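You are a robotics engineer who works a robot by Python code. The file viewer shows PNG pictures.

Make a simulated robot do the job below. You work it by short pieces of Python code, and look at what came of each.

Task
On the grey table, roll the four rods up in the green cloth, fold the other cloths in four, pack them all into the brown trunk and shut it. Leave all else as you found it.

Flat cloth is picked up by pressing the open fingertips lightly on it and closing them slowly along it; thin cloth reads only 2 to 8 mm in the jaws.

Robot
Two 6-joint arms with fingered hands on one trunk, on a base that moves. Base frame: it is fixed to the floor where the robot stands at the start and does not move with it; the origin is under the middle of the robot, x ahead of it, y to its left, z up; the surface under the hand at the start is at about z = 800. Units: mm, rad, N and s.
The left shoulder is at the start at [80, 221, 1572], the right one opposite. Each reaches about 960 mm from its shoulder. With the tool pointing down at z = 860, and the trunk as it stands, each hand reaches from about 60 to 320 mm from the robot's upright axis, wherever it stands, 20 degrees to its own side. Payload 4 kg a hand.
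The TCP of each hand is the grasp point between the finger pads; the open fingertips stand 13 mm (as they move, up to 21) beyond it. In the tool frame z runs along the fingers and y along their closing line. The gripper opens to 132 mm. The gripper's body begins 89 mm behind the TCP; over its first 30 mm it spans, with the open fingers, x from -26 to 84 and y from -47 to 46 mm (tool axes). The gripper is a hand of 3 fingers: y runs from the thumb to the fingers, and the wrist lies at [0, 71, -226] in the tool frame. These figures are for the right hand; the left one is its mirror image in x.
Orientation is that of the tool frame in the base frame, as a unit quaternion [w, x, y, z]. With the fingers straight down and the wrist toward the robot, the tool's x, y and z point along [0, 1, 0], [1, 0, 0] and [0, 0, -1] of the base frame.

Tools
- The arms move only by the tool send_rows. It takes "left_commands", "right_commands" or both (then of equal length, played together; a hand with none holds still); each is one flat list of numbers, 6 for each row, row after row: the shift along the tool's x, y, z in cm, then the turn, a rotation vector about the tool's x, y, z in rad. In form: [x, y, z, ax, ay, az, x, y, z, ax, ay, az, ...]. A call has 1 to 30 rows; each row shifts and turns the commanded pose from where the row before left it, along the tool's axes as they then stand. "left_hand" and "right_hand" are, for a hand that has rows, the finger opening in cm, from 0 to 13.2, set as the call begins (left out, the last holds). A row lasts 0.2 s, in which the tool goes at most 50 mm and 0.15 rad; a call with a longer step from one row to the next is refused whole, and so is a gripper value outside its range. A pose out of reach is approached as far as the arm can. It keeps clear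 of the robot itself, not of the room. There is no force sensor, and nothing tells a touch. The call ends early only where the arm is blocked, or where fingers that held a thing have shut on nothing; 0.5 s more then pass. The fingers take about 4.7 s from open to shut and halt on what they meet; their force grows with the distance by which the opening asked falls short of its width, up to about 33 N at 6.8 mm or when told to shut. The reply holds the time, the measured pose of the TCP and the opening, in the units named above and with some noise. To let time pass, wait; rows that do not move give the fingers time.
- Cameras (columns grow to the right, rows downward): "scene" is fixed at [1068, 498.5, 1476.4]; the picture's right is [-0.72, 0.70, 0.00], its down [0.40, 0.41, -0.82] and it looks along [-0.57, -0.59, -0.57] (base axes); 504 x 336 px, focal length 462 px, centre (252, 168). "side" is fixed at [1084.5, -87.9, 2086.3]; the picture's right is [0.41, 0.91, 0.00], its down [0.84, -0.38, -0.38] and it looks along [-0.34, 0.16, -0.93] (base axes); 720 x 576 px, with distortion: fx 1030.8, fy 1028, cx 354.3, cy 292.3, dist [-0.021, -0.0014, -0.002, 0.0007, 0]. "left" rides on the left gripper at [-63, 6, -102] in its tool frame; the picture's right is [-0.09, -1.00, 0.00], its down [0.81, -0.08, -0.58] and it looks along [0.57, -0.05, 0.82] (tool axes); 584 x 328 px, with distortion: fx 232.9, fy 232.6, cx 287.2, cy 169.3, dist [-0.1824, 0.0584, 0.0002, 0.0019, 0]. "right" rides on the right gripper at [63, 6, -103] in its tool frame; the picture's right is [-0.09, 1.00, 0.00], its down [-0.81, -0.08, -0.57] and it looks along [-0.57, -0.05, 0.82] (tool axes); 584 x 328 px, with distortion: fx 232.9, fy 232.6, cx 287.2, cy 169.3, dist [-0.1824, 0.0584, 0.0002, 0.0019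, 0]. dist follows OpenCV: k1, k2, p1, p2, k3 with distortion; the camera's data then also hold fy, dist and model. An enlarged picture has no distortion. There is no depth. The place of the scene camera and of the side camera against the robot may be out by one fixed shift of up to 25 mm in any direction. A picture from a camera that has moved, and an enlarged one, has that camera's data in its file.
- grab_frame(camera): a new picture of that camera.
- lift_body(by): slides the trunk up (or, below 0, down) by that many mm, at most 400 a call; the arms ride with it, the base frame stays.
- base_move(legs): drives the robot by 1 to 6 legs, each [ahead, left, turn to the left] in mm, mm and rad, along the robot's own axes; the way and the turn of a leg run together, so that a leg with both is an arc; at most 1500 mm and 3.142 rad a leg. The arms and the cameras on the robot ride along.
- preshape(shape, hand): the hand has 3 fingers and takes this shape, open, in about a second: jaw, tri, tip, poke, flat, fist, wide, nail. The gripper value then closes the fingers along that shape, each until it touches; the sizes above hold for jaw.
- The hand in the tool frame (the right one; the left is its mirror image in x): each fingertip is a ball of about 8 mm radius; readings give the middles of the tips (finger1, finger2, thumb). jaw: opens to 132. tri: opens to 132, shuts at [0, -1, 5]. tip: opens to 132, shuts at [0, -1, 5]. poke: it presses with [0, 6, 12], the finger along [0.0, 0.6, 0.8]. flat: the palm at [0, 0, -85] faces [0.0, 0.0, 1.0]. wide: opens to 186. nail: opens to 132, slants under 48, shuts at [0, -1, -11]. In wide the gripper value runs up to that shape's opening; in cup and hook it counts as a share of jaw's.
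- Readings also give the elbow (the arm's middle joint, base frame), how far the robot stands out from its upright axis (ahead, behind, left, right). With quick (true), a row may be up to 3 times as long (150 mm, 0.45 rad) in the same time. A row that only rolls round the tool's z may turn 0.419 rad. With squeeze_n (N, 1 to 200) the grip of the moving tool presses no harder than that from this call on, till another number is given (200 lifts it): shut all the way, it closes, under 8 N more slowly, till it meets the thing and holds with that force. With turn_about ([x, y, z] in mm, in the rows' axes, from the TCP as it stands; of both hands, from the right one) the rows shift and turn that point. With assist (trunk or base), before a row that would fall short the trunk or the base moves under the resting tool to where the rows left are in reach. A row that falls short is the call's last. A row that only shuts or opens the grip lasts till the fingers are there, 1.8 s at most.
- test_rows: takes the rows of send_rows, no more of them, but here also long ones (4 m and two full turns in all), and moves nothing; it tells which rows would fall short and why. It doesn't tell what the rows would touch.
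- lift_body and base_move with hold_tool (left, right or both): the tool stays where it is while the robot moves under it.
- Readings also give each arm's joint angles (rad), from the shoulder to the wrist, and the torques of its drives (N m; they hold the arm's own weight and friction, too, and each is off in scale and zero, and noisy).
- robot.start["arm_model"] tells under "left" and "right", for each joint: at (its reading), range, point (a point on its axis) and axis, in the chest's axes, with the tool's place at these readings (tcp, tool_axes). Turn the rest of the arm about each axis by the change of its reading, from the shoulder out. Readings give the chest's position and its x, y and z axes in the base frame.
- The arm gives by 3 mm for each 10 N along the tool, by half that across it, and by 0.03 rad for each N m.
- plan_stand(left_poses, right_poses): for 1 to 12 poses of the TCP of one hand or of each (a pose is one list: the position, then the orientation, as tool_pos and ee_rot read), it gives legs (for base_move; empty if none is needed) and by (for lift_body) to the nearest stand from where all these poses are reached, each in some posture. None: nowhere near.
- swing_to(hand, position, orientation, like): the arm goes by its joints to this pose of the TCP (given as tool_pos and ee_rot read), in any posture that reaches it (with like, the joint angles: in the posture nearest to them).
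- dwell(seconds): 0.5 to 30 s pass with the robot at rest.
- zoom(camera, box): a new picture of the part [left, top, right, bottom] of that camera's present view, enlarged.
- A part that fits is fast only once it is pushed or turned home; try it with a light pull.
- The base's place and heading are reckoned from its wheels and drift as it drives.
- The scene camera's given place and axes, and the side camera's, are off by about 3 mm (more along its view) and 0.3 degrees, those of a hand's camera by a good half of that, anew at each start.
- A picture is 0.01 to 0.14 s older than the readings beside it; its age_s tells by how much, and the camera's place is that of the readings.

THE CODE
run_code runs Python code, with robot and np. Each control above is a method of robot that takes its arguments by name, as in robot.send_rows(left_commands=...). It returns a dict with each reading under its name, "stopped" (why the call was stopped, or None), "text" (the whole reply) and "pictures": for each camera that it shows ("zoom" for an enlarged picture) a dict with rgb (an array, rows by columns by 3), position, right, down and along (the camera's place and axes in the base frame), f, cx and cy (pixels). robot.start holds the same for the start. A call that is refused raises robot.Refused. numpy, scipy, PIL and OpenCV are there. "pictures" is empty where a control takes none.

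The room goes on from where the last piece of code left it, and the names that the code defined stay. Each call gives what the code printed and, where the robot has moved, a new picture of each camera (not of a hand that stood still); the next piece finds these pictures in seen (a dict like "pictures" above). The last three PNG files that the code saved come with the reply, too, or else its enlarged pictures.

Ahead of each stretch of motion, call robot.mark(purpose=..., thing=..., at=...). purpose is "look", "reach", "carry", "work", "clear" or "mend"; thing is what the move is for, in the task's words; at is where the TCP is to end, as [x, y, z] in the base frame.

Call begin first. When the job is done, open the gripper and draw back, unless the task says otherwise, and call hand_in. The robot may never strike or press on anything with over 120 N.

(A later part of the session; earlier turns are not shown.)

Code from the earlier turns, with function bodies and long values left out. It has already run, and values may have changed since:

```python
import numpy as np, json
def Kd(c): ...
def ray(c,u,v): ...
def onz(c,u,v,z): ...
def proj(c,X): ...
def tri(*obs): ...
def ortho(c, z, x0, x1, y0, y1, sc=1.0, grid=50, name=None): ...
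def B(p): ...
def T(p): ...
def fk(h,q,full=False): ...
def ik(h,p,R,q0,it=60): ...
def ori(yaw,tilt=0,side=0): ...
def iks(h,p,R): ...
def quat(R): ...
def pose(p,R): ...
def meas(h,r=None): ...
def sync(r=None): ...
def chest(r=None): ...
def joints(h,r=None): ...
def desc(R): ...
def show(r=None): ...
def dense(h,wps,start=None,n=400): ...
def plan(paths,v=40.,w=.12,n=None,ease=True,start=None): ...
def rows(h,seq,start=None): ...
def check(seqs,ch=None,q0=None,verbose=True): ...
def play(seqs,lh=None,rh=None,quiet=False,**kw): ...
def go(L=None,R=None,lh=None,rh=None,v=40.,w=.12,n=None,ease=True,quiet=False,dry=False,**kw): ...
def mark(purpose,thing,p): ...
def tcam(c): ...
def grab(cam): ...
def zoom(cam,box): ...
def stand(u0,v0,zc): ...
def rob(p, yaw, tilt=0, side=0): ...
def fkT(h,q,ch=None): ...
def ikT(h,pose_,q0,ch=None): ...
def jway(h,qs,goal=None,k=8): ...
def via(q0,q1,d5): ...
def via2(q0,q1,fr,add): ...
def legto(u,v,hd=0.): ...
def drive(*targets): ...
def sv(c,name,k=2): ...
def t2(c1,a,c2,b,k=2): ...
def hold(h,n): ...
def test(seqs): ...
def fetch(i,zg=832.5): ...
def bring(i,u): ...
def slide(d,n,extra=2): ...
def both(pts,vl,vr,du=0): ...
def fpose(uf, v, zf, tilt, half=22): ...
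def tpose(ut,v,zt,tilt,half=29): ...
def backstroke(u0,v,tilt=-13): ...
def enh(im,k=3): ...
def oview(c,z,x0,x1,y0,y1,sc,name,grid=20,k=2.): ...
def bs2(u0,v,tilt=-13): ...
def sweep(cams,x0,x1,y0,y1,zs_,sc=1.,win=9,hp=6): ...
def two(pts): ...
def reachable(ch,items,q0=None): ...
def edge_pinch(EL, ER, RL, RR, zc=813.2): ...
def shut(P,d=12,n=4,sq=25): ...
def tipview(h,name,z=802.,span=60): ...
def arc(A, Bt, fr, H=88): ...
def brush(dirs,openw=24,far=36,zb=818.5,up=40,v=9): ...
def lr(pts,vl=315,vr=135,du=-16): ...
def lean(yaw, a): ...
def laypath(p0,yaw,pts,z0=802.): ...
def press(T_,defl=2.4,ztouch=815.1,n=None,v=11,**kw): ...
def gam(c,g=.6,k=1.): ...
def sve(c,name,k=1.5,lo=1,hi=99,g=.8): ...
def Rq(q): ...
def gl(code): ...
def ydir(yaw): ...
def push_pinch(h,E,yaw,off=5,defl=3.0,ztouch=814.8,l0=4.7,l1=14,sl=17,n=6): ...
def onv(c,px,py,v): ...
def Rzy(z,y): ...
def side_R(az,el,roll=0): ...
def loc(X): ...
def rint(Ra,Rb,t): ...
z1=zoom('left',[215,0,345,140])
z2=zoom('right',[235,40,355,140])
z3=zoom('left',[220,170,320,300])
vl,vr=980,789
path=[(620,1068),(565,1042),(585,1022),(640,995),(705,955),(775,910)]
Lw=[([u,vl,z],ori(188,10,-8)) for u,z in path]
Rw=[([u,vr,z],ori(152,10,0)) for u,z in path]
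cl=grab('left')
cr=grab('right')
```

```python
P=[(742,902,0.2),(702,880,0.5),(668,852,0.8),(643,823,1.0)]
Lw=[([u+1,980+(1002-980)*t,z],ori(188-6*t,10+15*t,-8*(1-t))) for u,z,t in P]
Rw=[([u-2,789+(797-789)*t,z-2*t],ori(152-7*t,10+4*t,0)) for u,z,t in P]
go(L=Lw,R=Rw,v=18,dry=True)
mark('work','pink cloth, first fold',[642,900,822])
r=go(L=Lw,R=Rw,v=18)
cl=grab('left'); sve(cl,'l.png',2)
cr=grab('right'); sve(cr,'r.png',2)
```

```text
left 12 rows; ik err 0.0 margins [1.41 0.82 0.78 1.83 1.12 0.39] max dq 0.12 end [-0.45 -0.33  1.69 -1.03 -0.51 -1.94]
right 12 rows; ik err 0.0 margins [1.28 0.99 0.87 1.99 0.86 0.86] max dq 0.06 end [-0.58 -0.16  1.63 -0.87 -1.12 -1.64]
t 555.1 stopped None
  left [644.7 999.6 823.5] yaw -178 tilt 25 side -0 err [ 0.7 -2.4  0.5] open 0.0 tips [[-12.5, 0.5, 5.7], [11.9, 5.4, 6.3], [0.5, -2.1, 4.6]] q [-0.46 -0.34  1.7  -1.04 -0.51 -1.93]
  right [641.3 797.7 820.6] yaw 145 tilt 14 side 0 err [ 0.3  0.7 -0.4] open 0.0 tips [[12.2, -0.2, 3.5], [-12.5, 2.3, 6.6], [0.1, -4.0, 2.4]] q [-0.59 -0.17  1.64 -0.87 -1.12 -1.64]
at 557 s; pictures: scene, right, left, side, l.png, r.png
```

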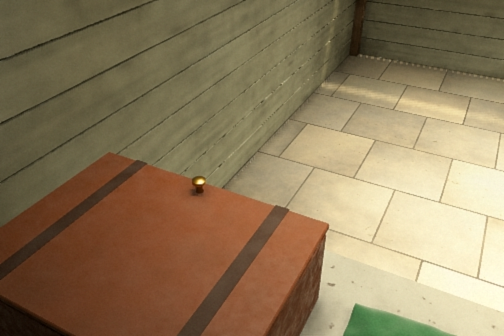

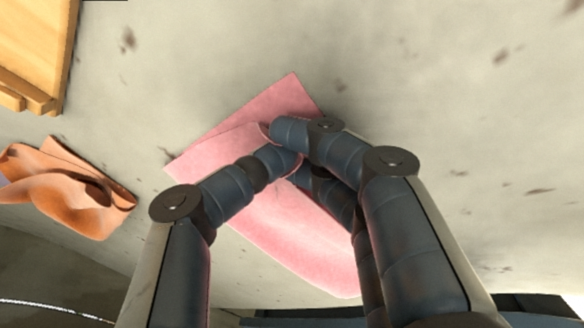

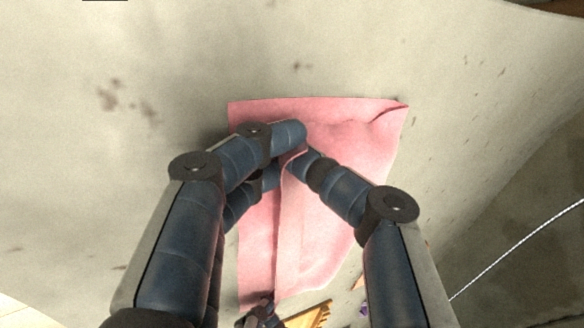

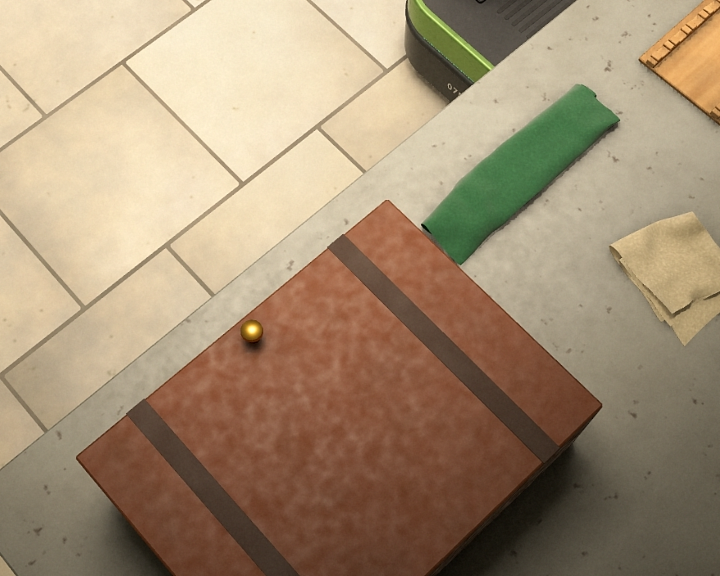

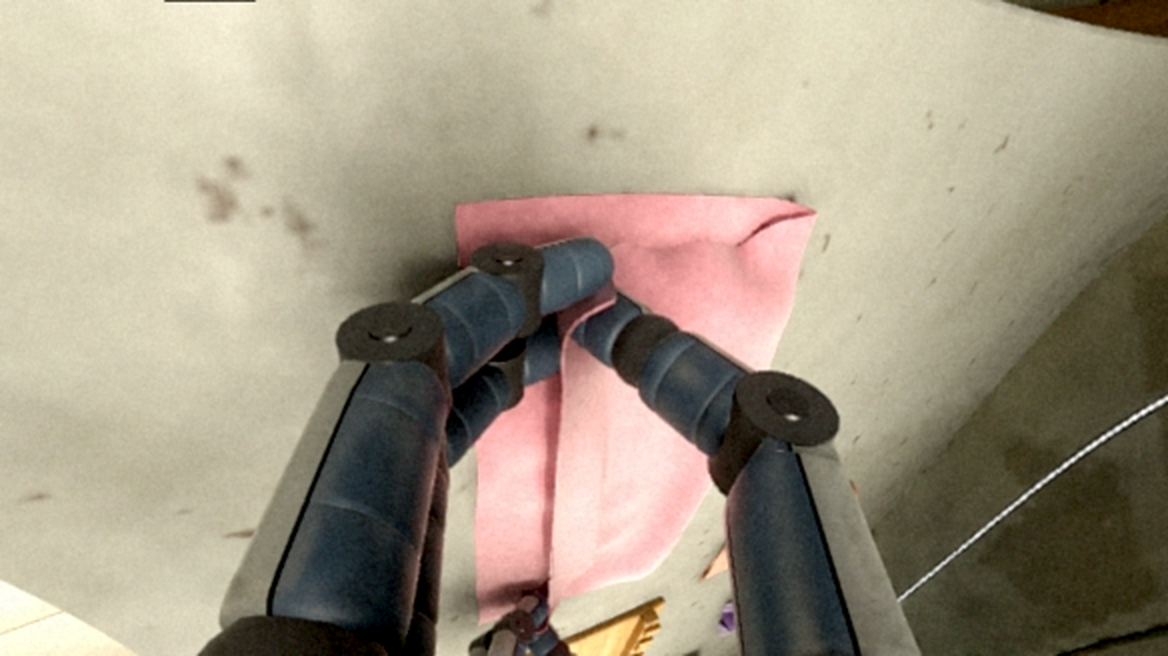

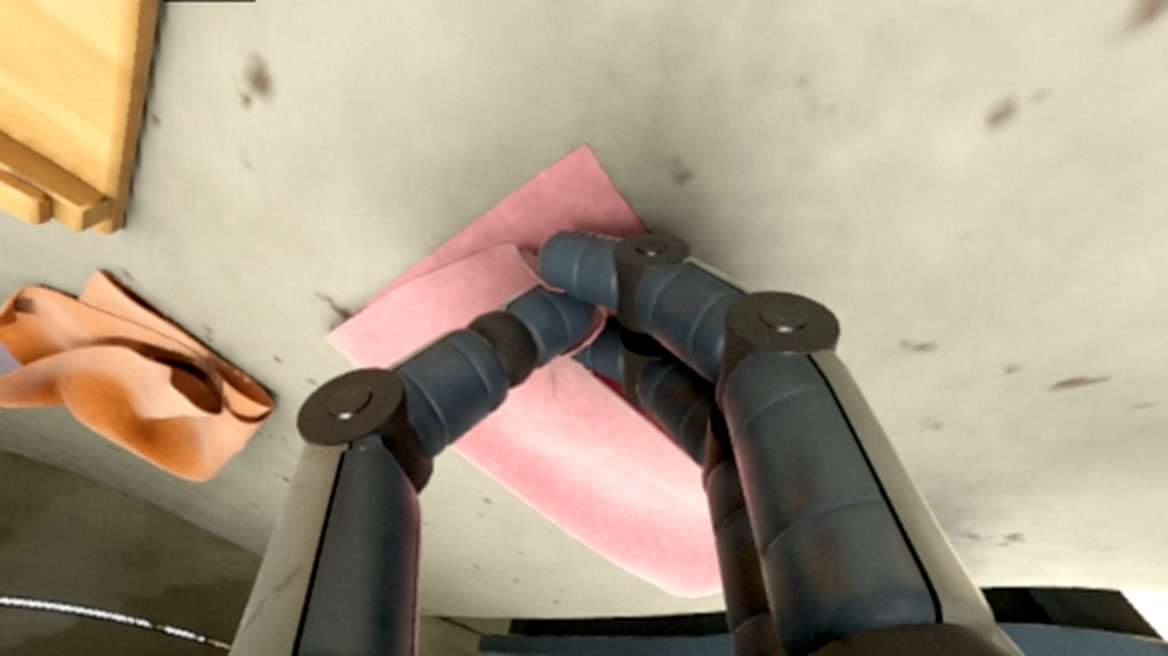

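```python
for n_,p in [('corner',(457,205)),('fold end',(815,212)),('top side hem',(735,246)),('top side hem',(615,245)),('far corner',(480,622))]: print('L',n_,onz(cl,p[0]/2,p[1]/2,803).round(0),onz(cl,p[0]/2,p[1]/2,810).round(0))
for n_,p in [('corner',(586,145)),('fold end',(328,337)),('top side hem',(512,244)),('tube',(670,595))]: print('R',n_,onz(cr,p[0]/2,p[1]/2,803).round(0),onz(cr,p[0]/2,p[1]/2,810).round(0))
z1=zoom('left',[220,90,360,220]); sve(z1,'l.png',1.6)
z2=zoom('right',[235,90,345,200]); sve(z2,'r.png',1.6)
```

```text
L corner [ 618. 1023.  803.] [ 617. 1025.  810.]
L fold end [ 755. 1017.  803.] [ 745. 1020.  810.]
L top side hem [ 717. 1004.  803.] [ 709. 1008.  810.]
L top side hem [ 666. 1008.  803.] [ 661. 1011.  810.]
L far corner [622. 771. 803.] [621. 790. 810.]
R corner [616. 768. 803.] [614. 767. 810.]
R fold end [748. 762. 803.] [736. 761. 810.]
R top side hem [652. 778. 803.] [647. 776. 810.]
R tube [ 769. 1048.  803.] [ 757. 1029.  810.]
at 562 s; pictures: l.png, r.png
```

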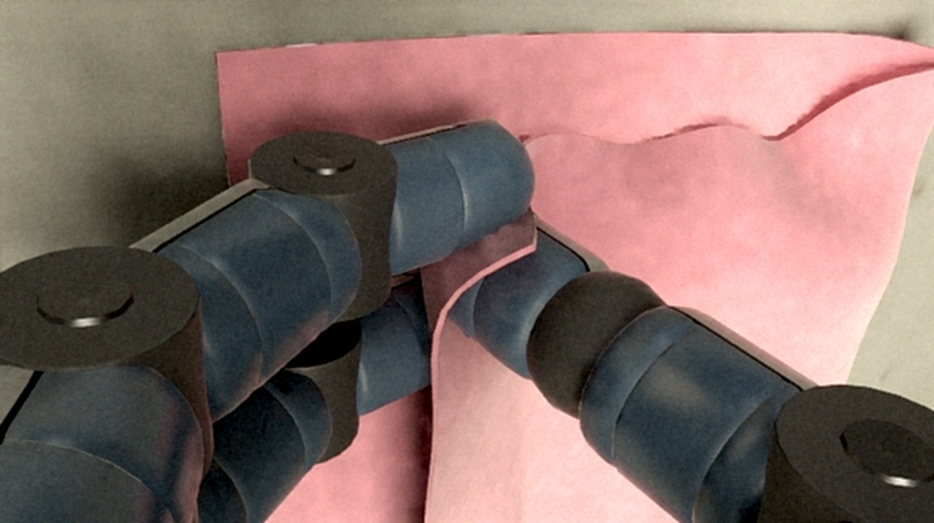

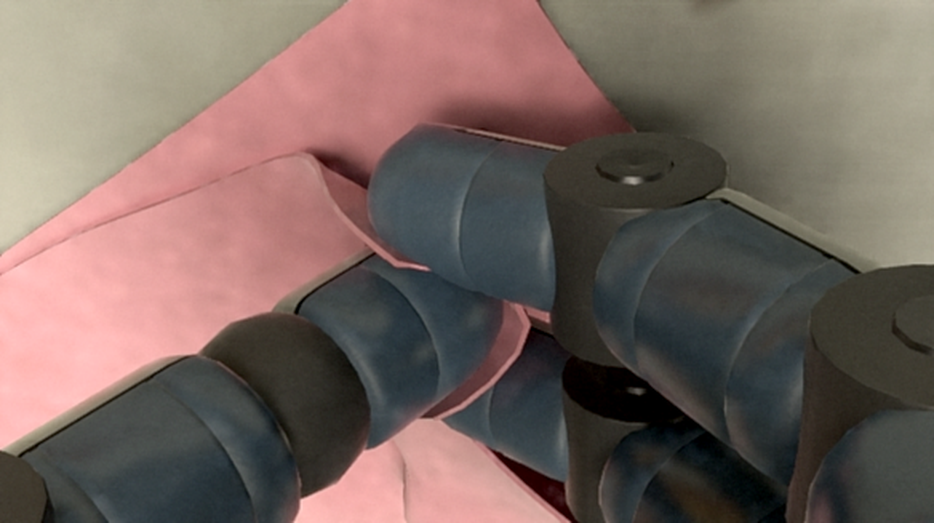

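```python
r=go(L=[([635,1003,823],ori(182,20,0))],R=[([631,796,820],ori(145,12,0))],v=8,quiet=True)
mark('clear','pink cloth',[610,900,880])
r=go(L=[([622,1004,822],ori(182,5,0))],R=[([620,794,820],ori(145,3,0))],n=4,ease=False,lh=24,rh=22,quiet=True)
r=go(L=[([603,1005,822],ori(182,0,0)),([598,1015,850],ori(184,0,0)),([610,1040,900],ori(188,0,0))],
     R=[([603,790,820],ori(145,0,0)),([600,780,850],ori(150,0,0)),([650,770,895],ori(165,0,0))],v=18)
cl=grab('left'); sve(cl,'l.png',2)
cr=grab('right'); sve(cr,'r.png',2)
```

```text
t 569.7 stopped None
  left [ 610.3 1039.2  900.1] yaw -172 tilt -0 side 0 err [ 0.3 -0.8  0.1] open 25.0 tips [[-12.8, 20.2, 5.0], [12.3, 20.0, 5.0], [0.0, -20.5, 4.2]] q [-0.28 -0.27  2.02 -0.29 -1.12 -2.69]
  right [650.3 769.2 894.8] yaw 165 tilt 0 side 0 err [ 0.3 -0.8 -0.2] open 22.8 tips [[12.1, 19.7, 4.9], [-12.8, 19.3, 5.4], [-0.5, -19.6, 4.5]] q [-0.38 -0.13  1.88 -0.43 -1.19 -2.45]
at 570 s; pictures: scene, right, left, side, l.png, r.png
```

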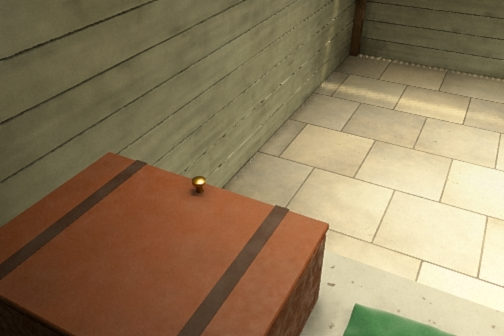

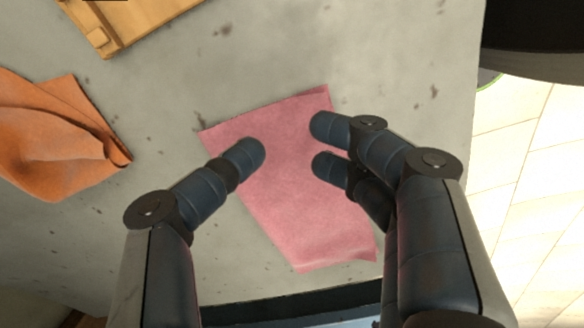

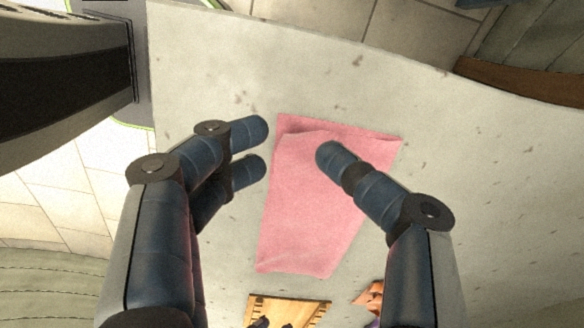

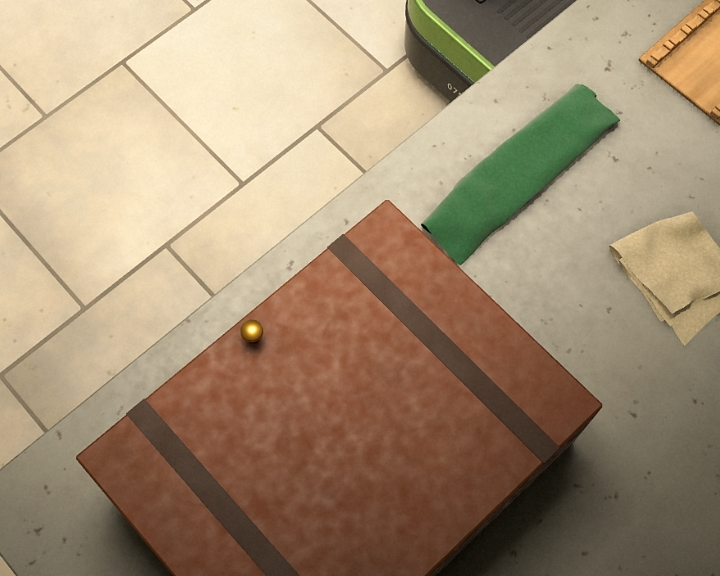

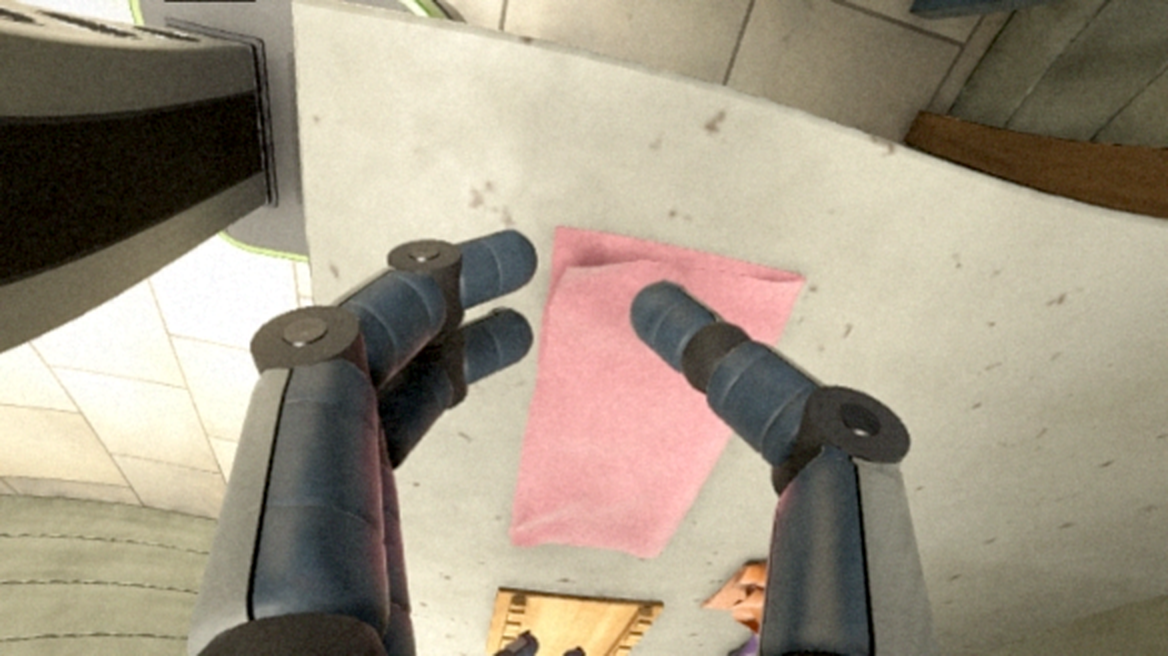

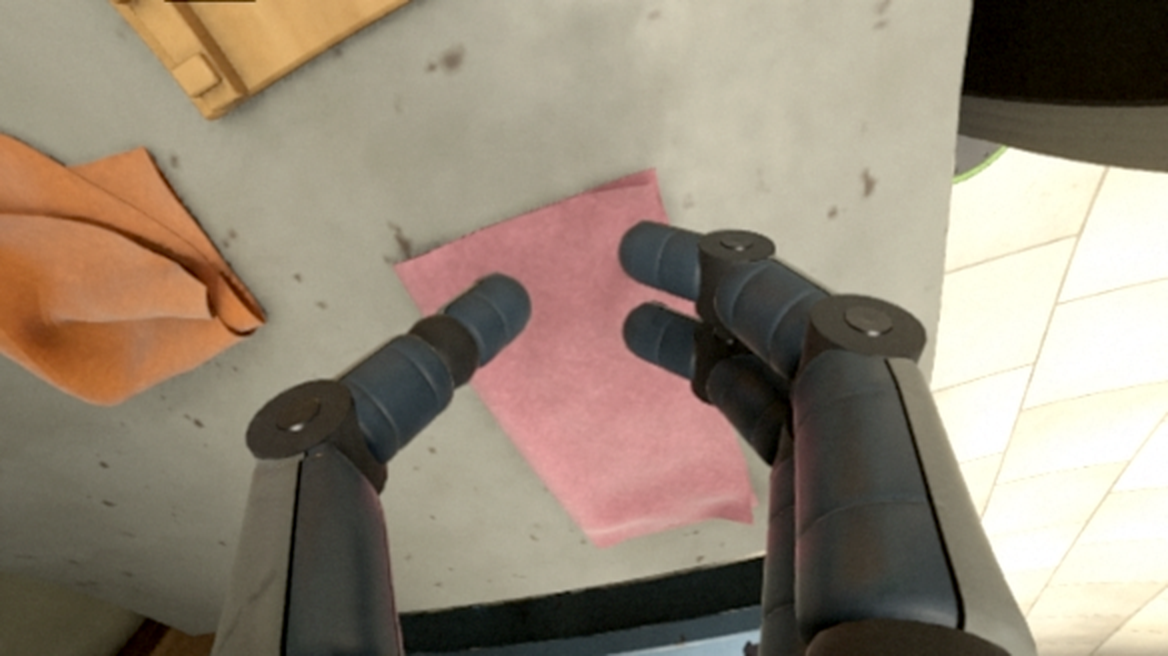

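```python
z1=zoom('left',[265,95,410,180]); sve(z1,'l.png',2)
z2=zoom('right',[280,225,390,285]); sve(z2,'r.png',2)
oview(cl,803,590,770,930,1050,6,'ol.png',grid=10)
```

```text
at 570 s; pictures: l.png, r.png, ol.png
```

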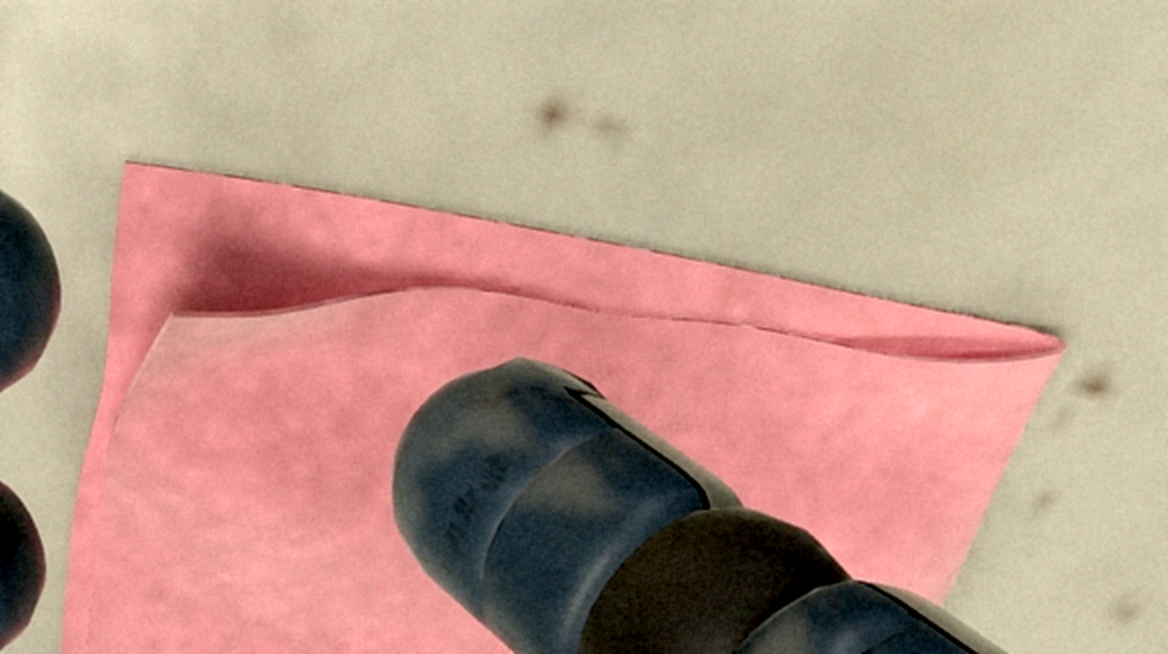

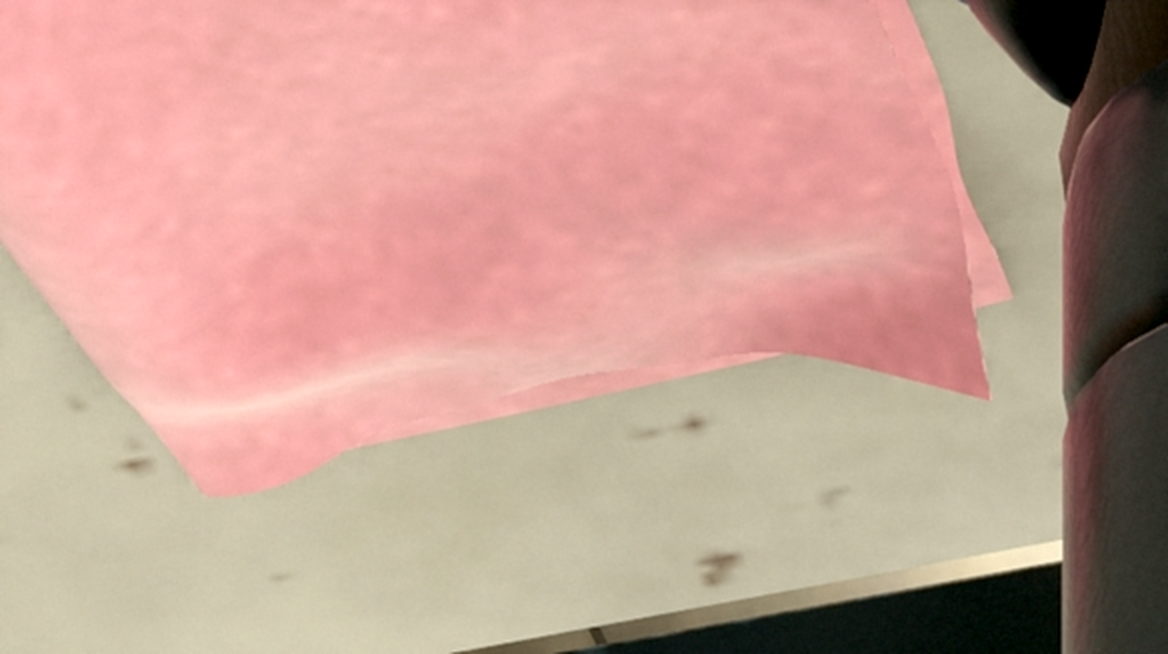

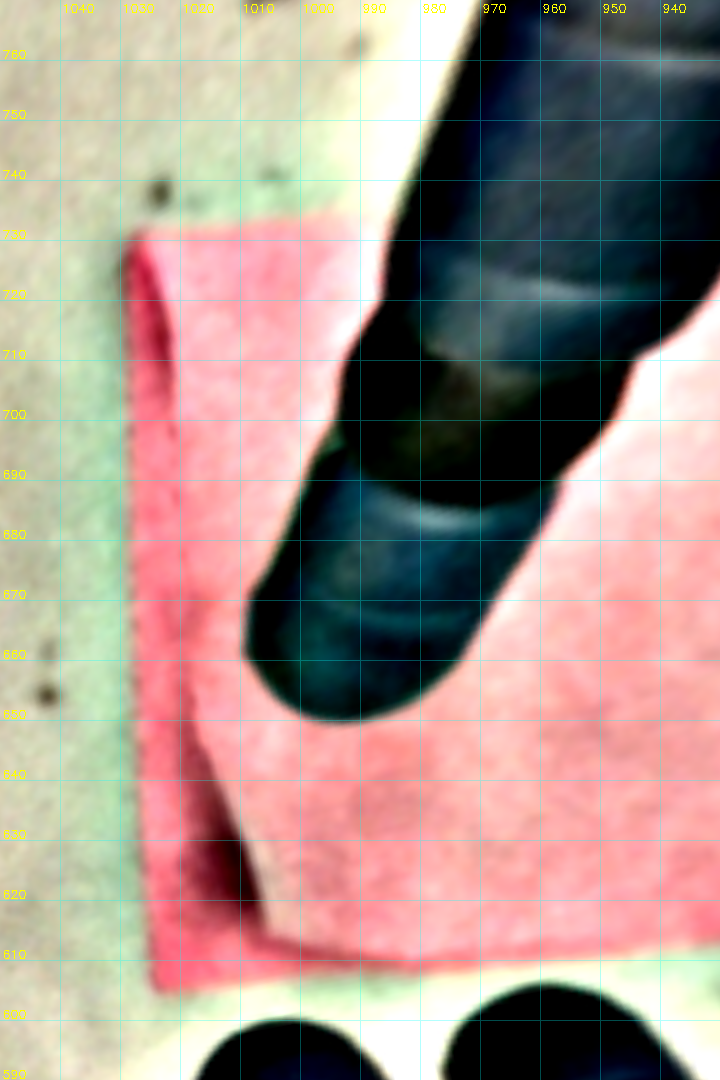

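```python
print(tri((z1,172/2,313/2),(z2,990/2,400/2)), tri((z1,127/2,161/2),(z2,1012/2,297/2)))
for yaw in (270,262,255):
    R_=lean(yaw,-1.5)
    print(yaw,end=' '); go(L=[([625,1005,860],R_),([629,1000,813],R_)],v=25,w=0.14,dry=True)
```

```text
(array([ 611.4, 1014.5,  822.7]), [1.8, 1.8]) (array([ 603.2, 1023.8,  802.7]), [2.0, 2.0])
270 left 15 rows; ik err 0.0 margins [1.43 0.9  0.56 2.18 0.11 0.37] max dq 0.15 end [-0.44  0.06  1.44 -0.61 -1.78 -1.18]
262 left 14 rows; ik err 0.0 margins [1.42 0.9  0.56 2.18 0.19 0.37] max dq 0.15 end [-0.45  0.04  1.47 -0.64 -1.71 -1.29]
255 left 13 rows; ik err 0.0 margins [1.41 0.9  0.56 2.18 0.26 0.37] max dq 0.15 end [-0.45  0.02  1.49 -0.66 -1.64 -1.39]
at 570 s; pictures: none, as the robot has not moved
```

```python
mark('reach','pink cloth, both corners',[627,1001,814])
R_=lean(269,-1.3)
r=go(L=[([625,1005,850],R_)],v=25,w=0.14,lh=30,quiet=True)
cl=grab('left'); print(onz(cl,*proj(cl,[603,1024,802])[0],802))
z0=zoom('left',[220,60,400,220]); sve(z0,'l0.png',1.6)
for X in ([603,1024,802],[611.4,1014.5,822.7],[731,1027,803]): print(np.array(proj(z0,X))*1.6)
```

```text
[ 602.9979603  1023.99520069  802.        ]
[[495.90413463 112.70910121]]
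[[450.20777881 185.40217092]]
[[440.44797582 533.13848666]]
at 573 s; pictures: scene, left, side, l0.png
```

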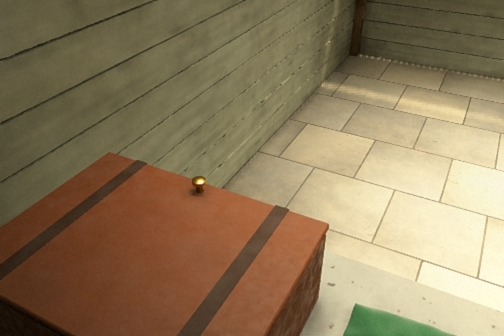

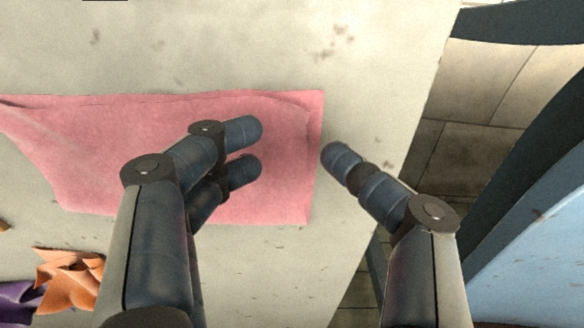

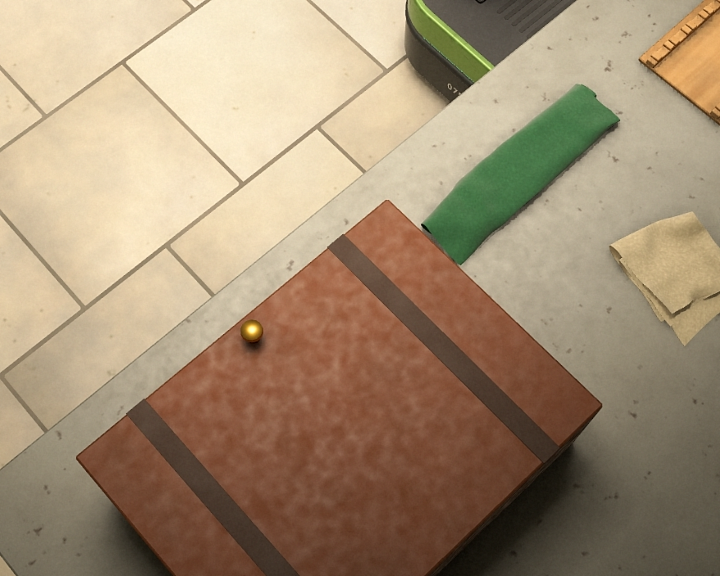

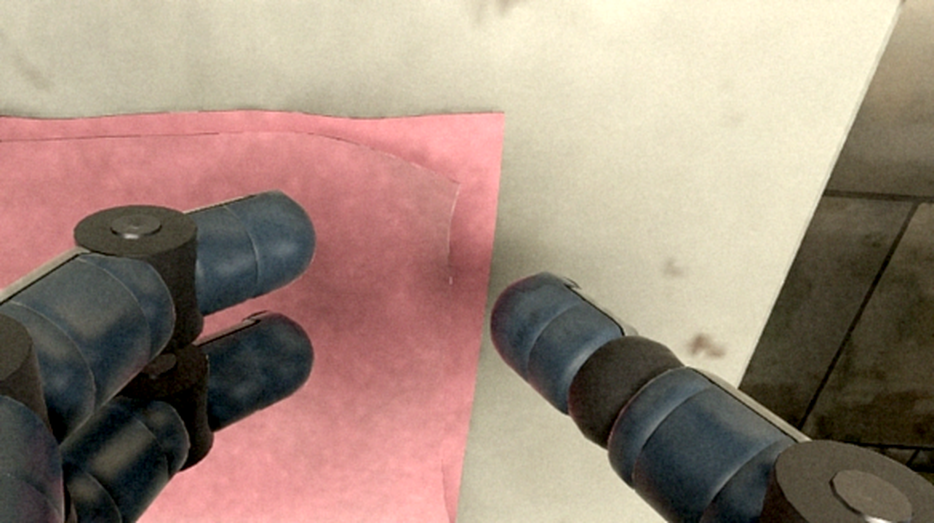

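```python
for p in [(504,112),(492,250),(300,132),(100,137)]: print(onz(z0,p[0]/1.6,p[1]/1.6,802).round(1))
r=press({'left':(627,1002.5,R_)},defl=2.3,ztouch=815.5)
show()
z0=zoom('left',[220,70,380,220]); sve(z0,'l0.png',1.6)
```

```text
[ 602.7 1025.6  802. ]
[ 634.1 1028.   802. ]
[610.2 983.4 802. ]
[614.6 940.7 802. ]
left free [ 0.9 -1.1 -0.2] cmd z 813.4 meas [ 627.  1002.1  815.1] give 1.9
t 574.2 stopped None
  left [ 627.  1002.1  815.1] yaw -91 tilt 0 side -1 err [ 0.8 -1.5  1.7] open 30.5 tips [[-11.9, 22.6, 4.8], [12.1, 22.3, 4.1], [0.0, -24.3, 4.1]] q [-0.45  0.04  1.48 -0.63 -1.78 -1.2 ]
  right [650.1 769.1 894.9] yaw 165 tilt 0 side 0 err [ 0.1 -0.9 -0.1] open 22.8 tips [[12.1, 19.7, 4.9], [-12.8, 19.3, 5.4], [-0.5, -19.6, 4.5]] q [-0.38 -0.13  1.88 -0.43 -1.19 -2.45]
at 574 s; pictures: scene, left, side, l0.png
```

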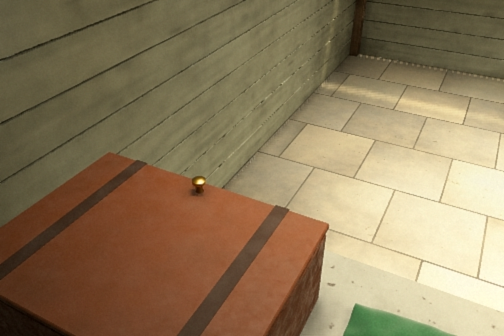

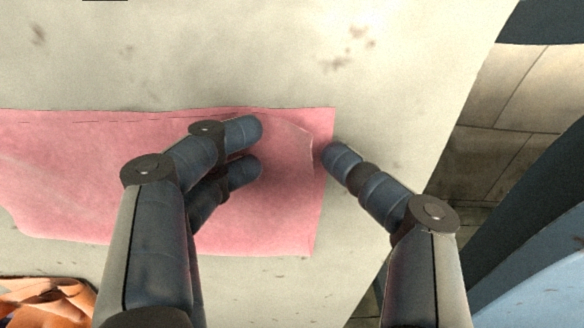

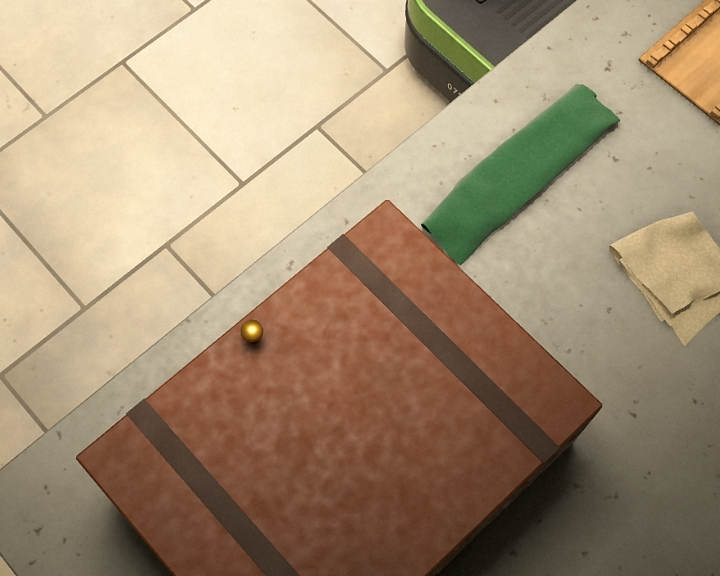

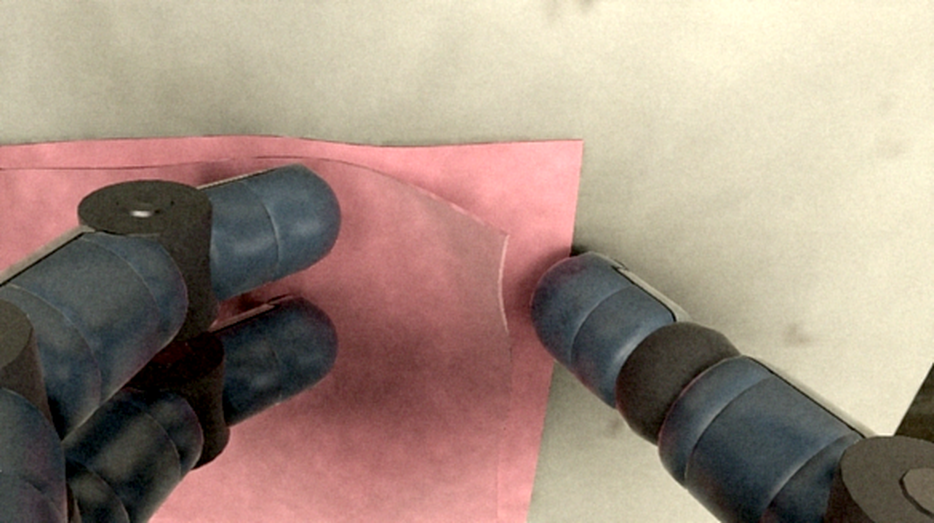

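```python
r=play(slide({'left':np.array([0,-15,-0.4])},5,2),lh=0,squeeze_n=30,quiet=True)
z0=zoom('left',[220,70,380,220]); sve(z0,'l0.png',1.6)
mark('work','pink cloth',[632,975,860])
r=go(L=[([632,977,858],lean(262,0))],v=15)
z1=zoom('left',[180,50,400,250]); sve(z1,'l1.png',1.6)
z2=zoom('right',[270,200,400,300]); sve(z2,'r.png',1.6)
```

```text
t 578.4 stopped None
  left [632.7 975.8 858.1] yaw -98 tilt -0 side -0 err [ 0.7 -1.2  0.1] open 0.0 tips [[-12.3, 3.9, 4.1], [11.9, 5.5, 4.3], [-0.2, -8.1, 4.4]] q [-0.52  0.06  1.58 -0.67 -1.86 -1.32]
  right [650.2 768.9 894.7] yaw 165 tilt 0 side 0 err [ 0.2 -1.1 -0.3] open 22.8 tips [[12.1, 19.7, 4.9], [-12.8, 19.3, 5.4], [-0.5, -19.6, 4.5]] q [-0.38 -0.13  1.88 -0.43 -1.19 -2.45]
at 580 s; pictures: scene, left, side, l0.png, l1.png, r.png
```

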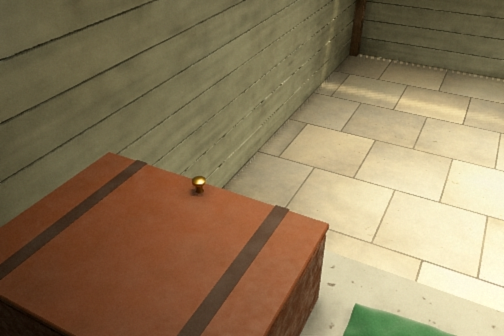

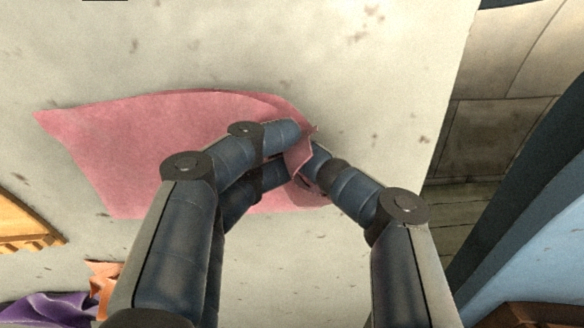

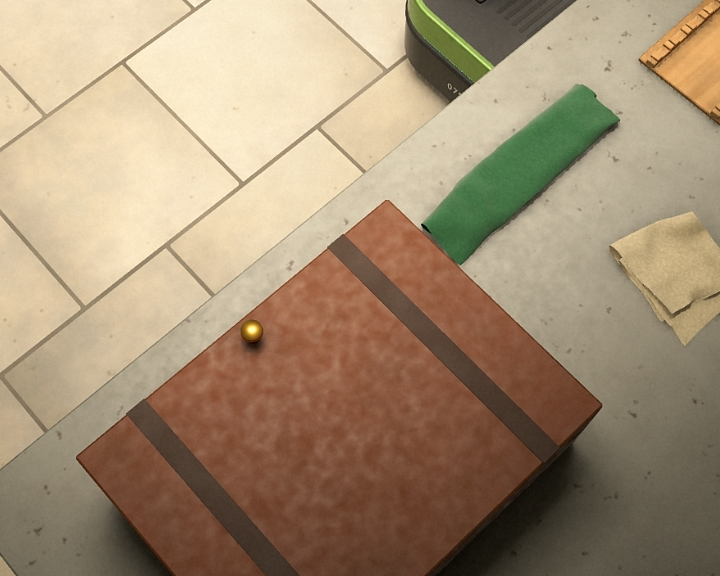

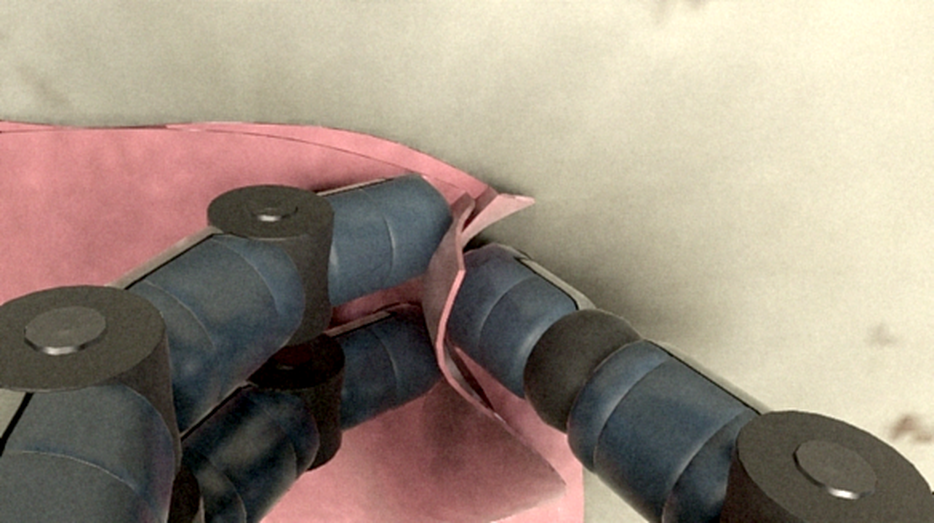

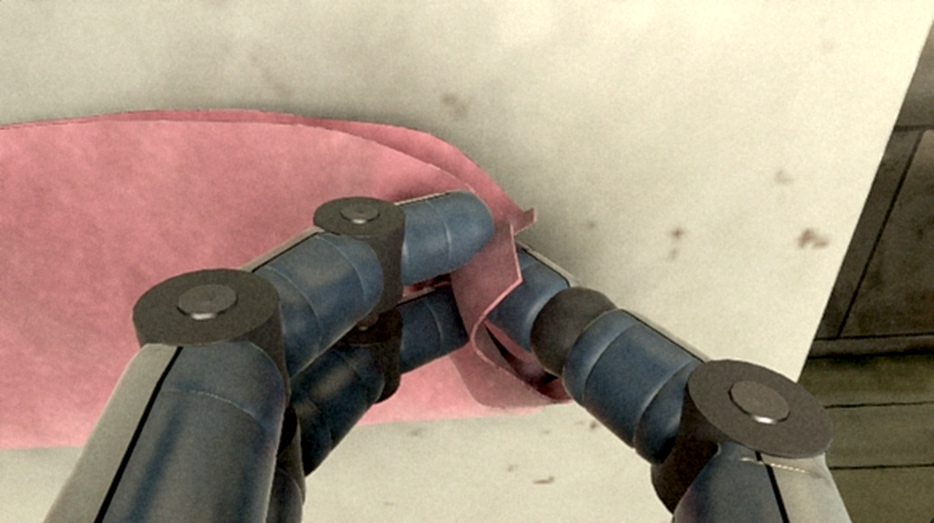

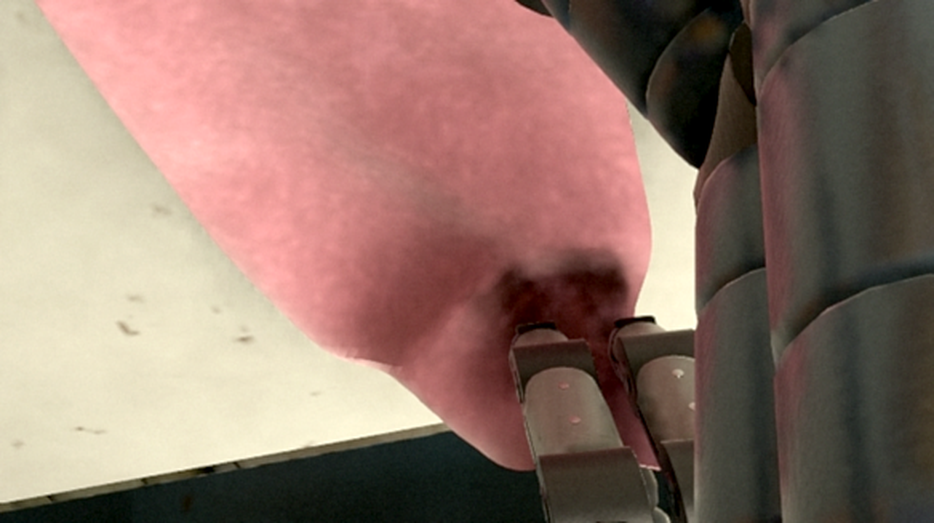

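```python
mark('work','pink cloth, second fold',[690,930,1100])
Lw=[([650,945,930],ori(250,3,0)),([675,925,1020],ori(225,7,-4)),([690,925,1100],ori(198,10,-8))]
Rw=[([650,755,925],ori(165,2,10)),([655,760,965],ori(165,3,22)),([660,775,1005],ori(165,4,34))]
go(L=Lw,R=Rw,v=24,w=0.1,dry=True)
r=go(L=Lw,R=Rw,v=24,w=0.1,rh=32)
cl=grab('left'); sve(cl,'l.png',2)
cr=grab('right'); sve(cr,'r.png',2)
```

```text
left 15 rows; ik err 0.0 margins [1.28 1.22 0.37 2.11 0.13 0.55] max dq 0.10 end [-0.49  0.13  2.19 -0.45 -1.59 -2.45]
right 15 rows; ik err 0.0 margins [1.51 0.98 0.44 2.46 0.79 0.35] max dq 0.07 end [-0.01 -0.15  2.13  0.29 -1.22 -2.65]
t 584.8 stopped None
  left [ 690.5  923.2 1100.6] yaw -161 tilt 10 side -8 err [ 0.5 -1.8  0.6] open 0.0 tips [[-12.3, 3.9, 4.1], [11.9, 5.5, 4.3], [-0.2, -8.1, 4.4]] q [-0.5   0.12  2.21 -0.46 -1.59 -2.44]
  right [ 660.3  774.1 1004.5] yaw 166 tilt 4 side 34 err [ 0.3 -0.9 -0.5] open 32.0 tips [[11.9, 23.4, 5.1], [-11.4, 24.6, 4.8], [-0.7, -24.1, 4.3]] q [-0.   -0.16  2.14  0.29 -1.22 -2.65]
at 587 s; pictures: scene, right, left, side, l.png, r.png
```

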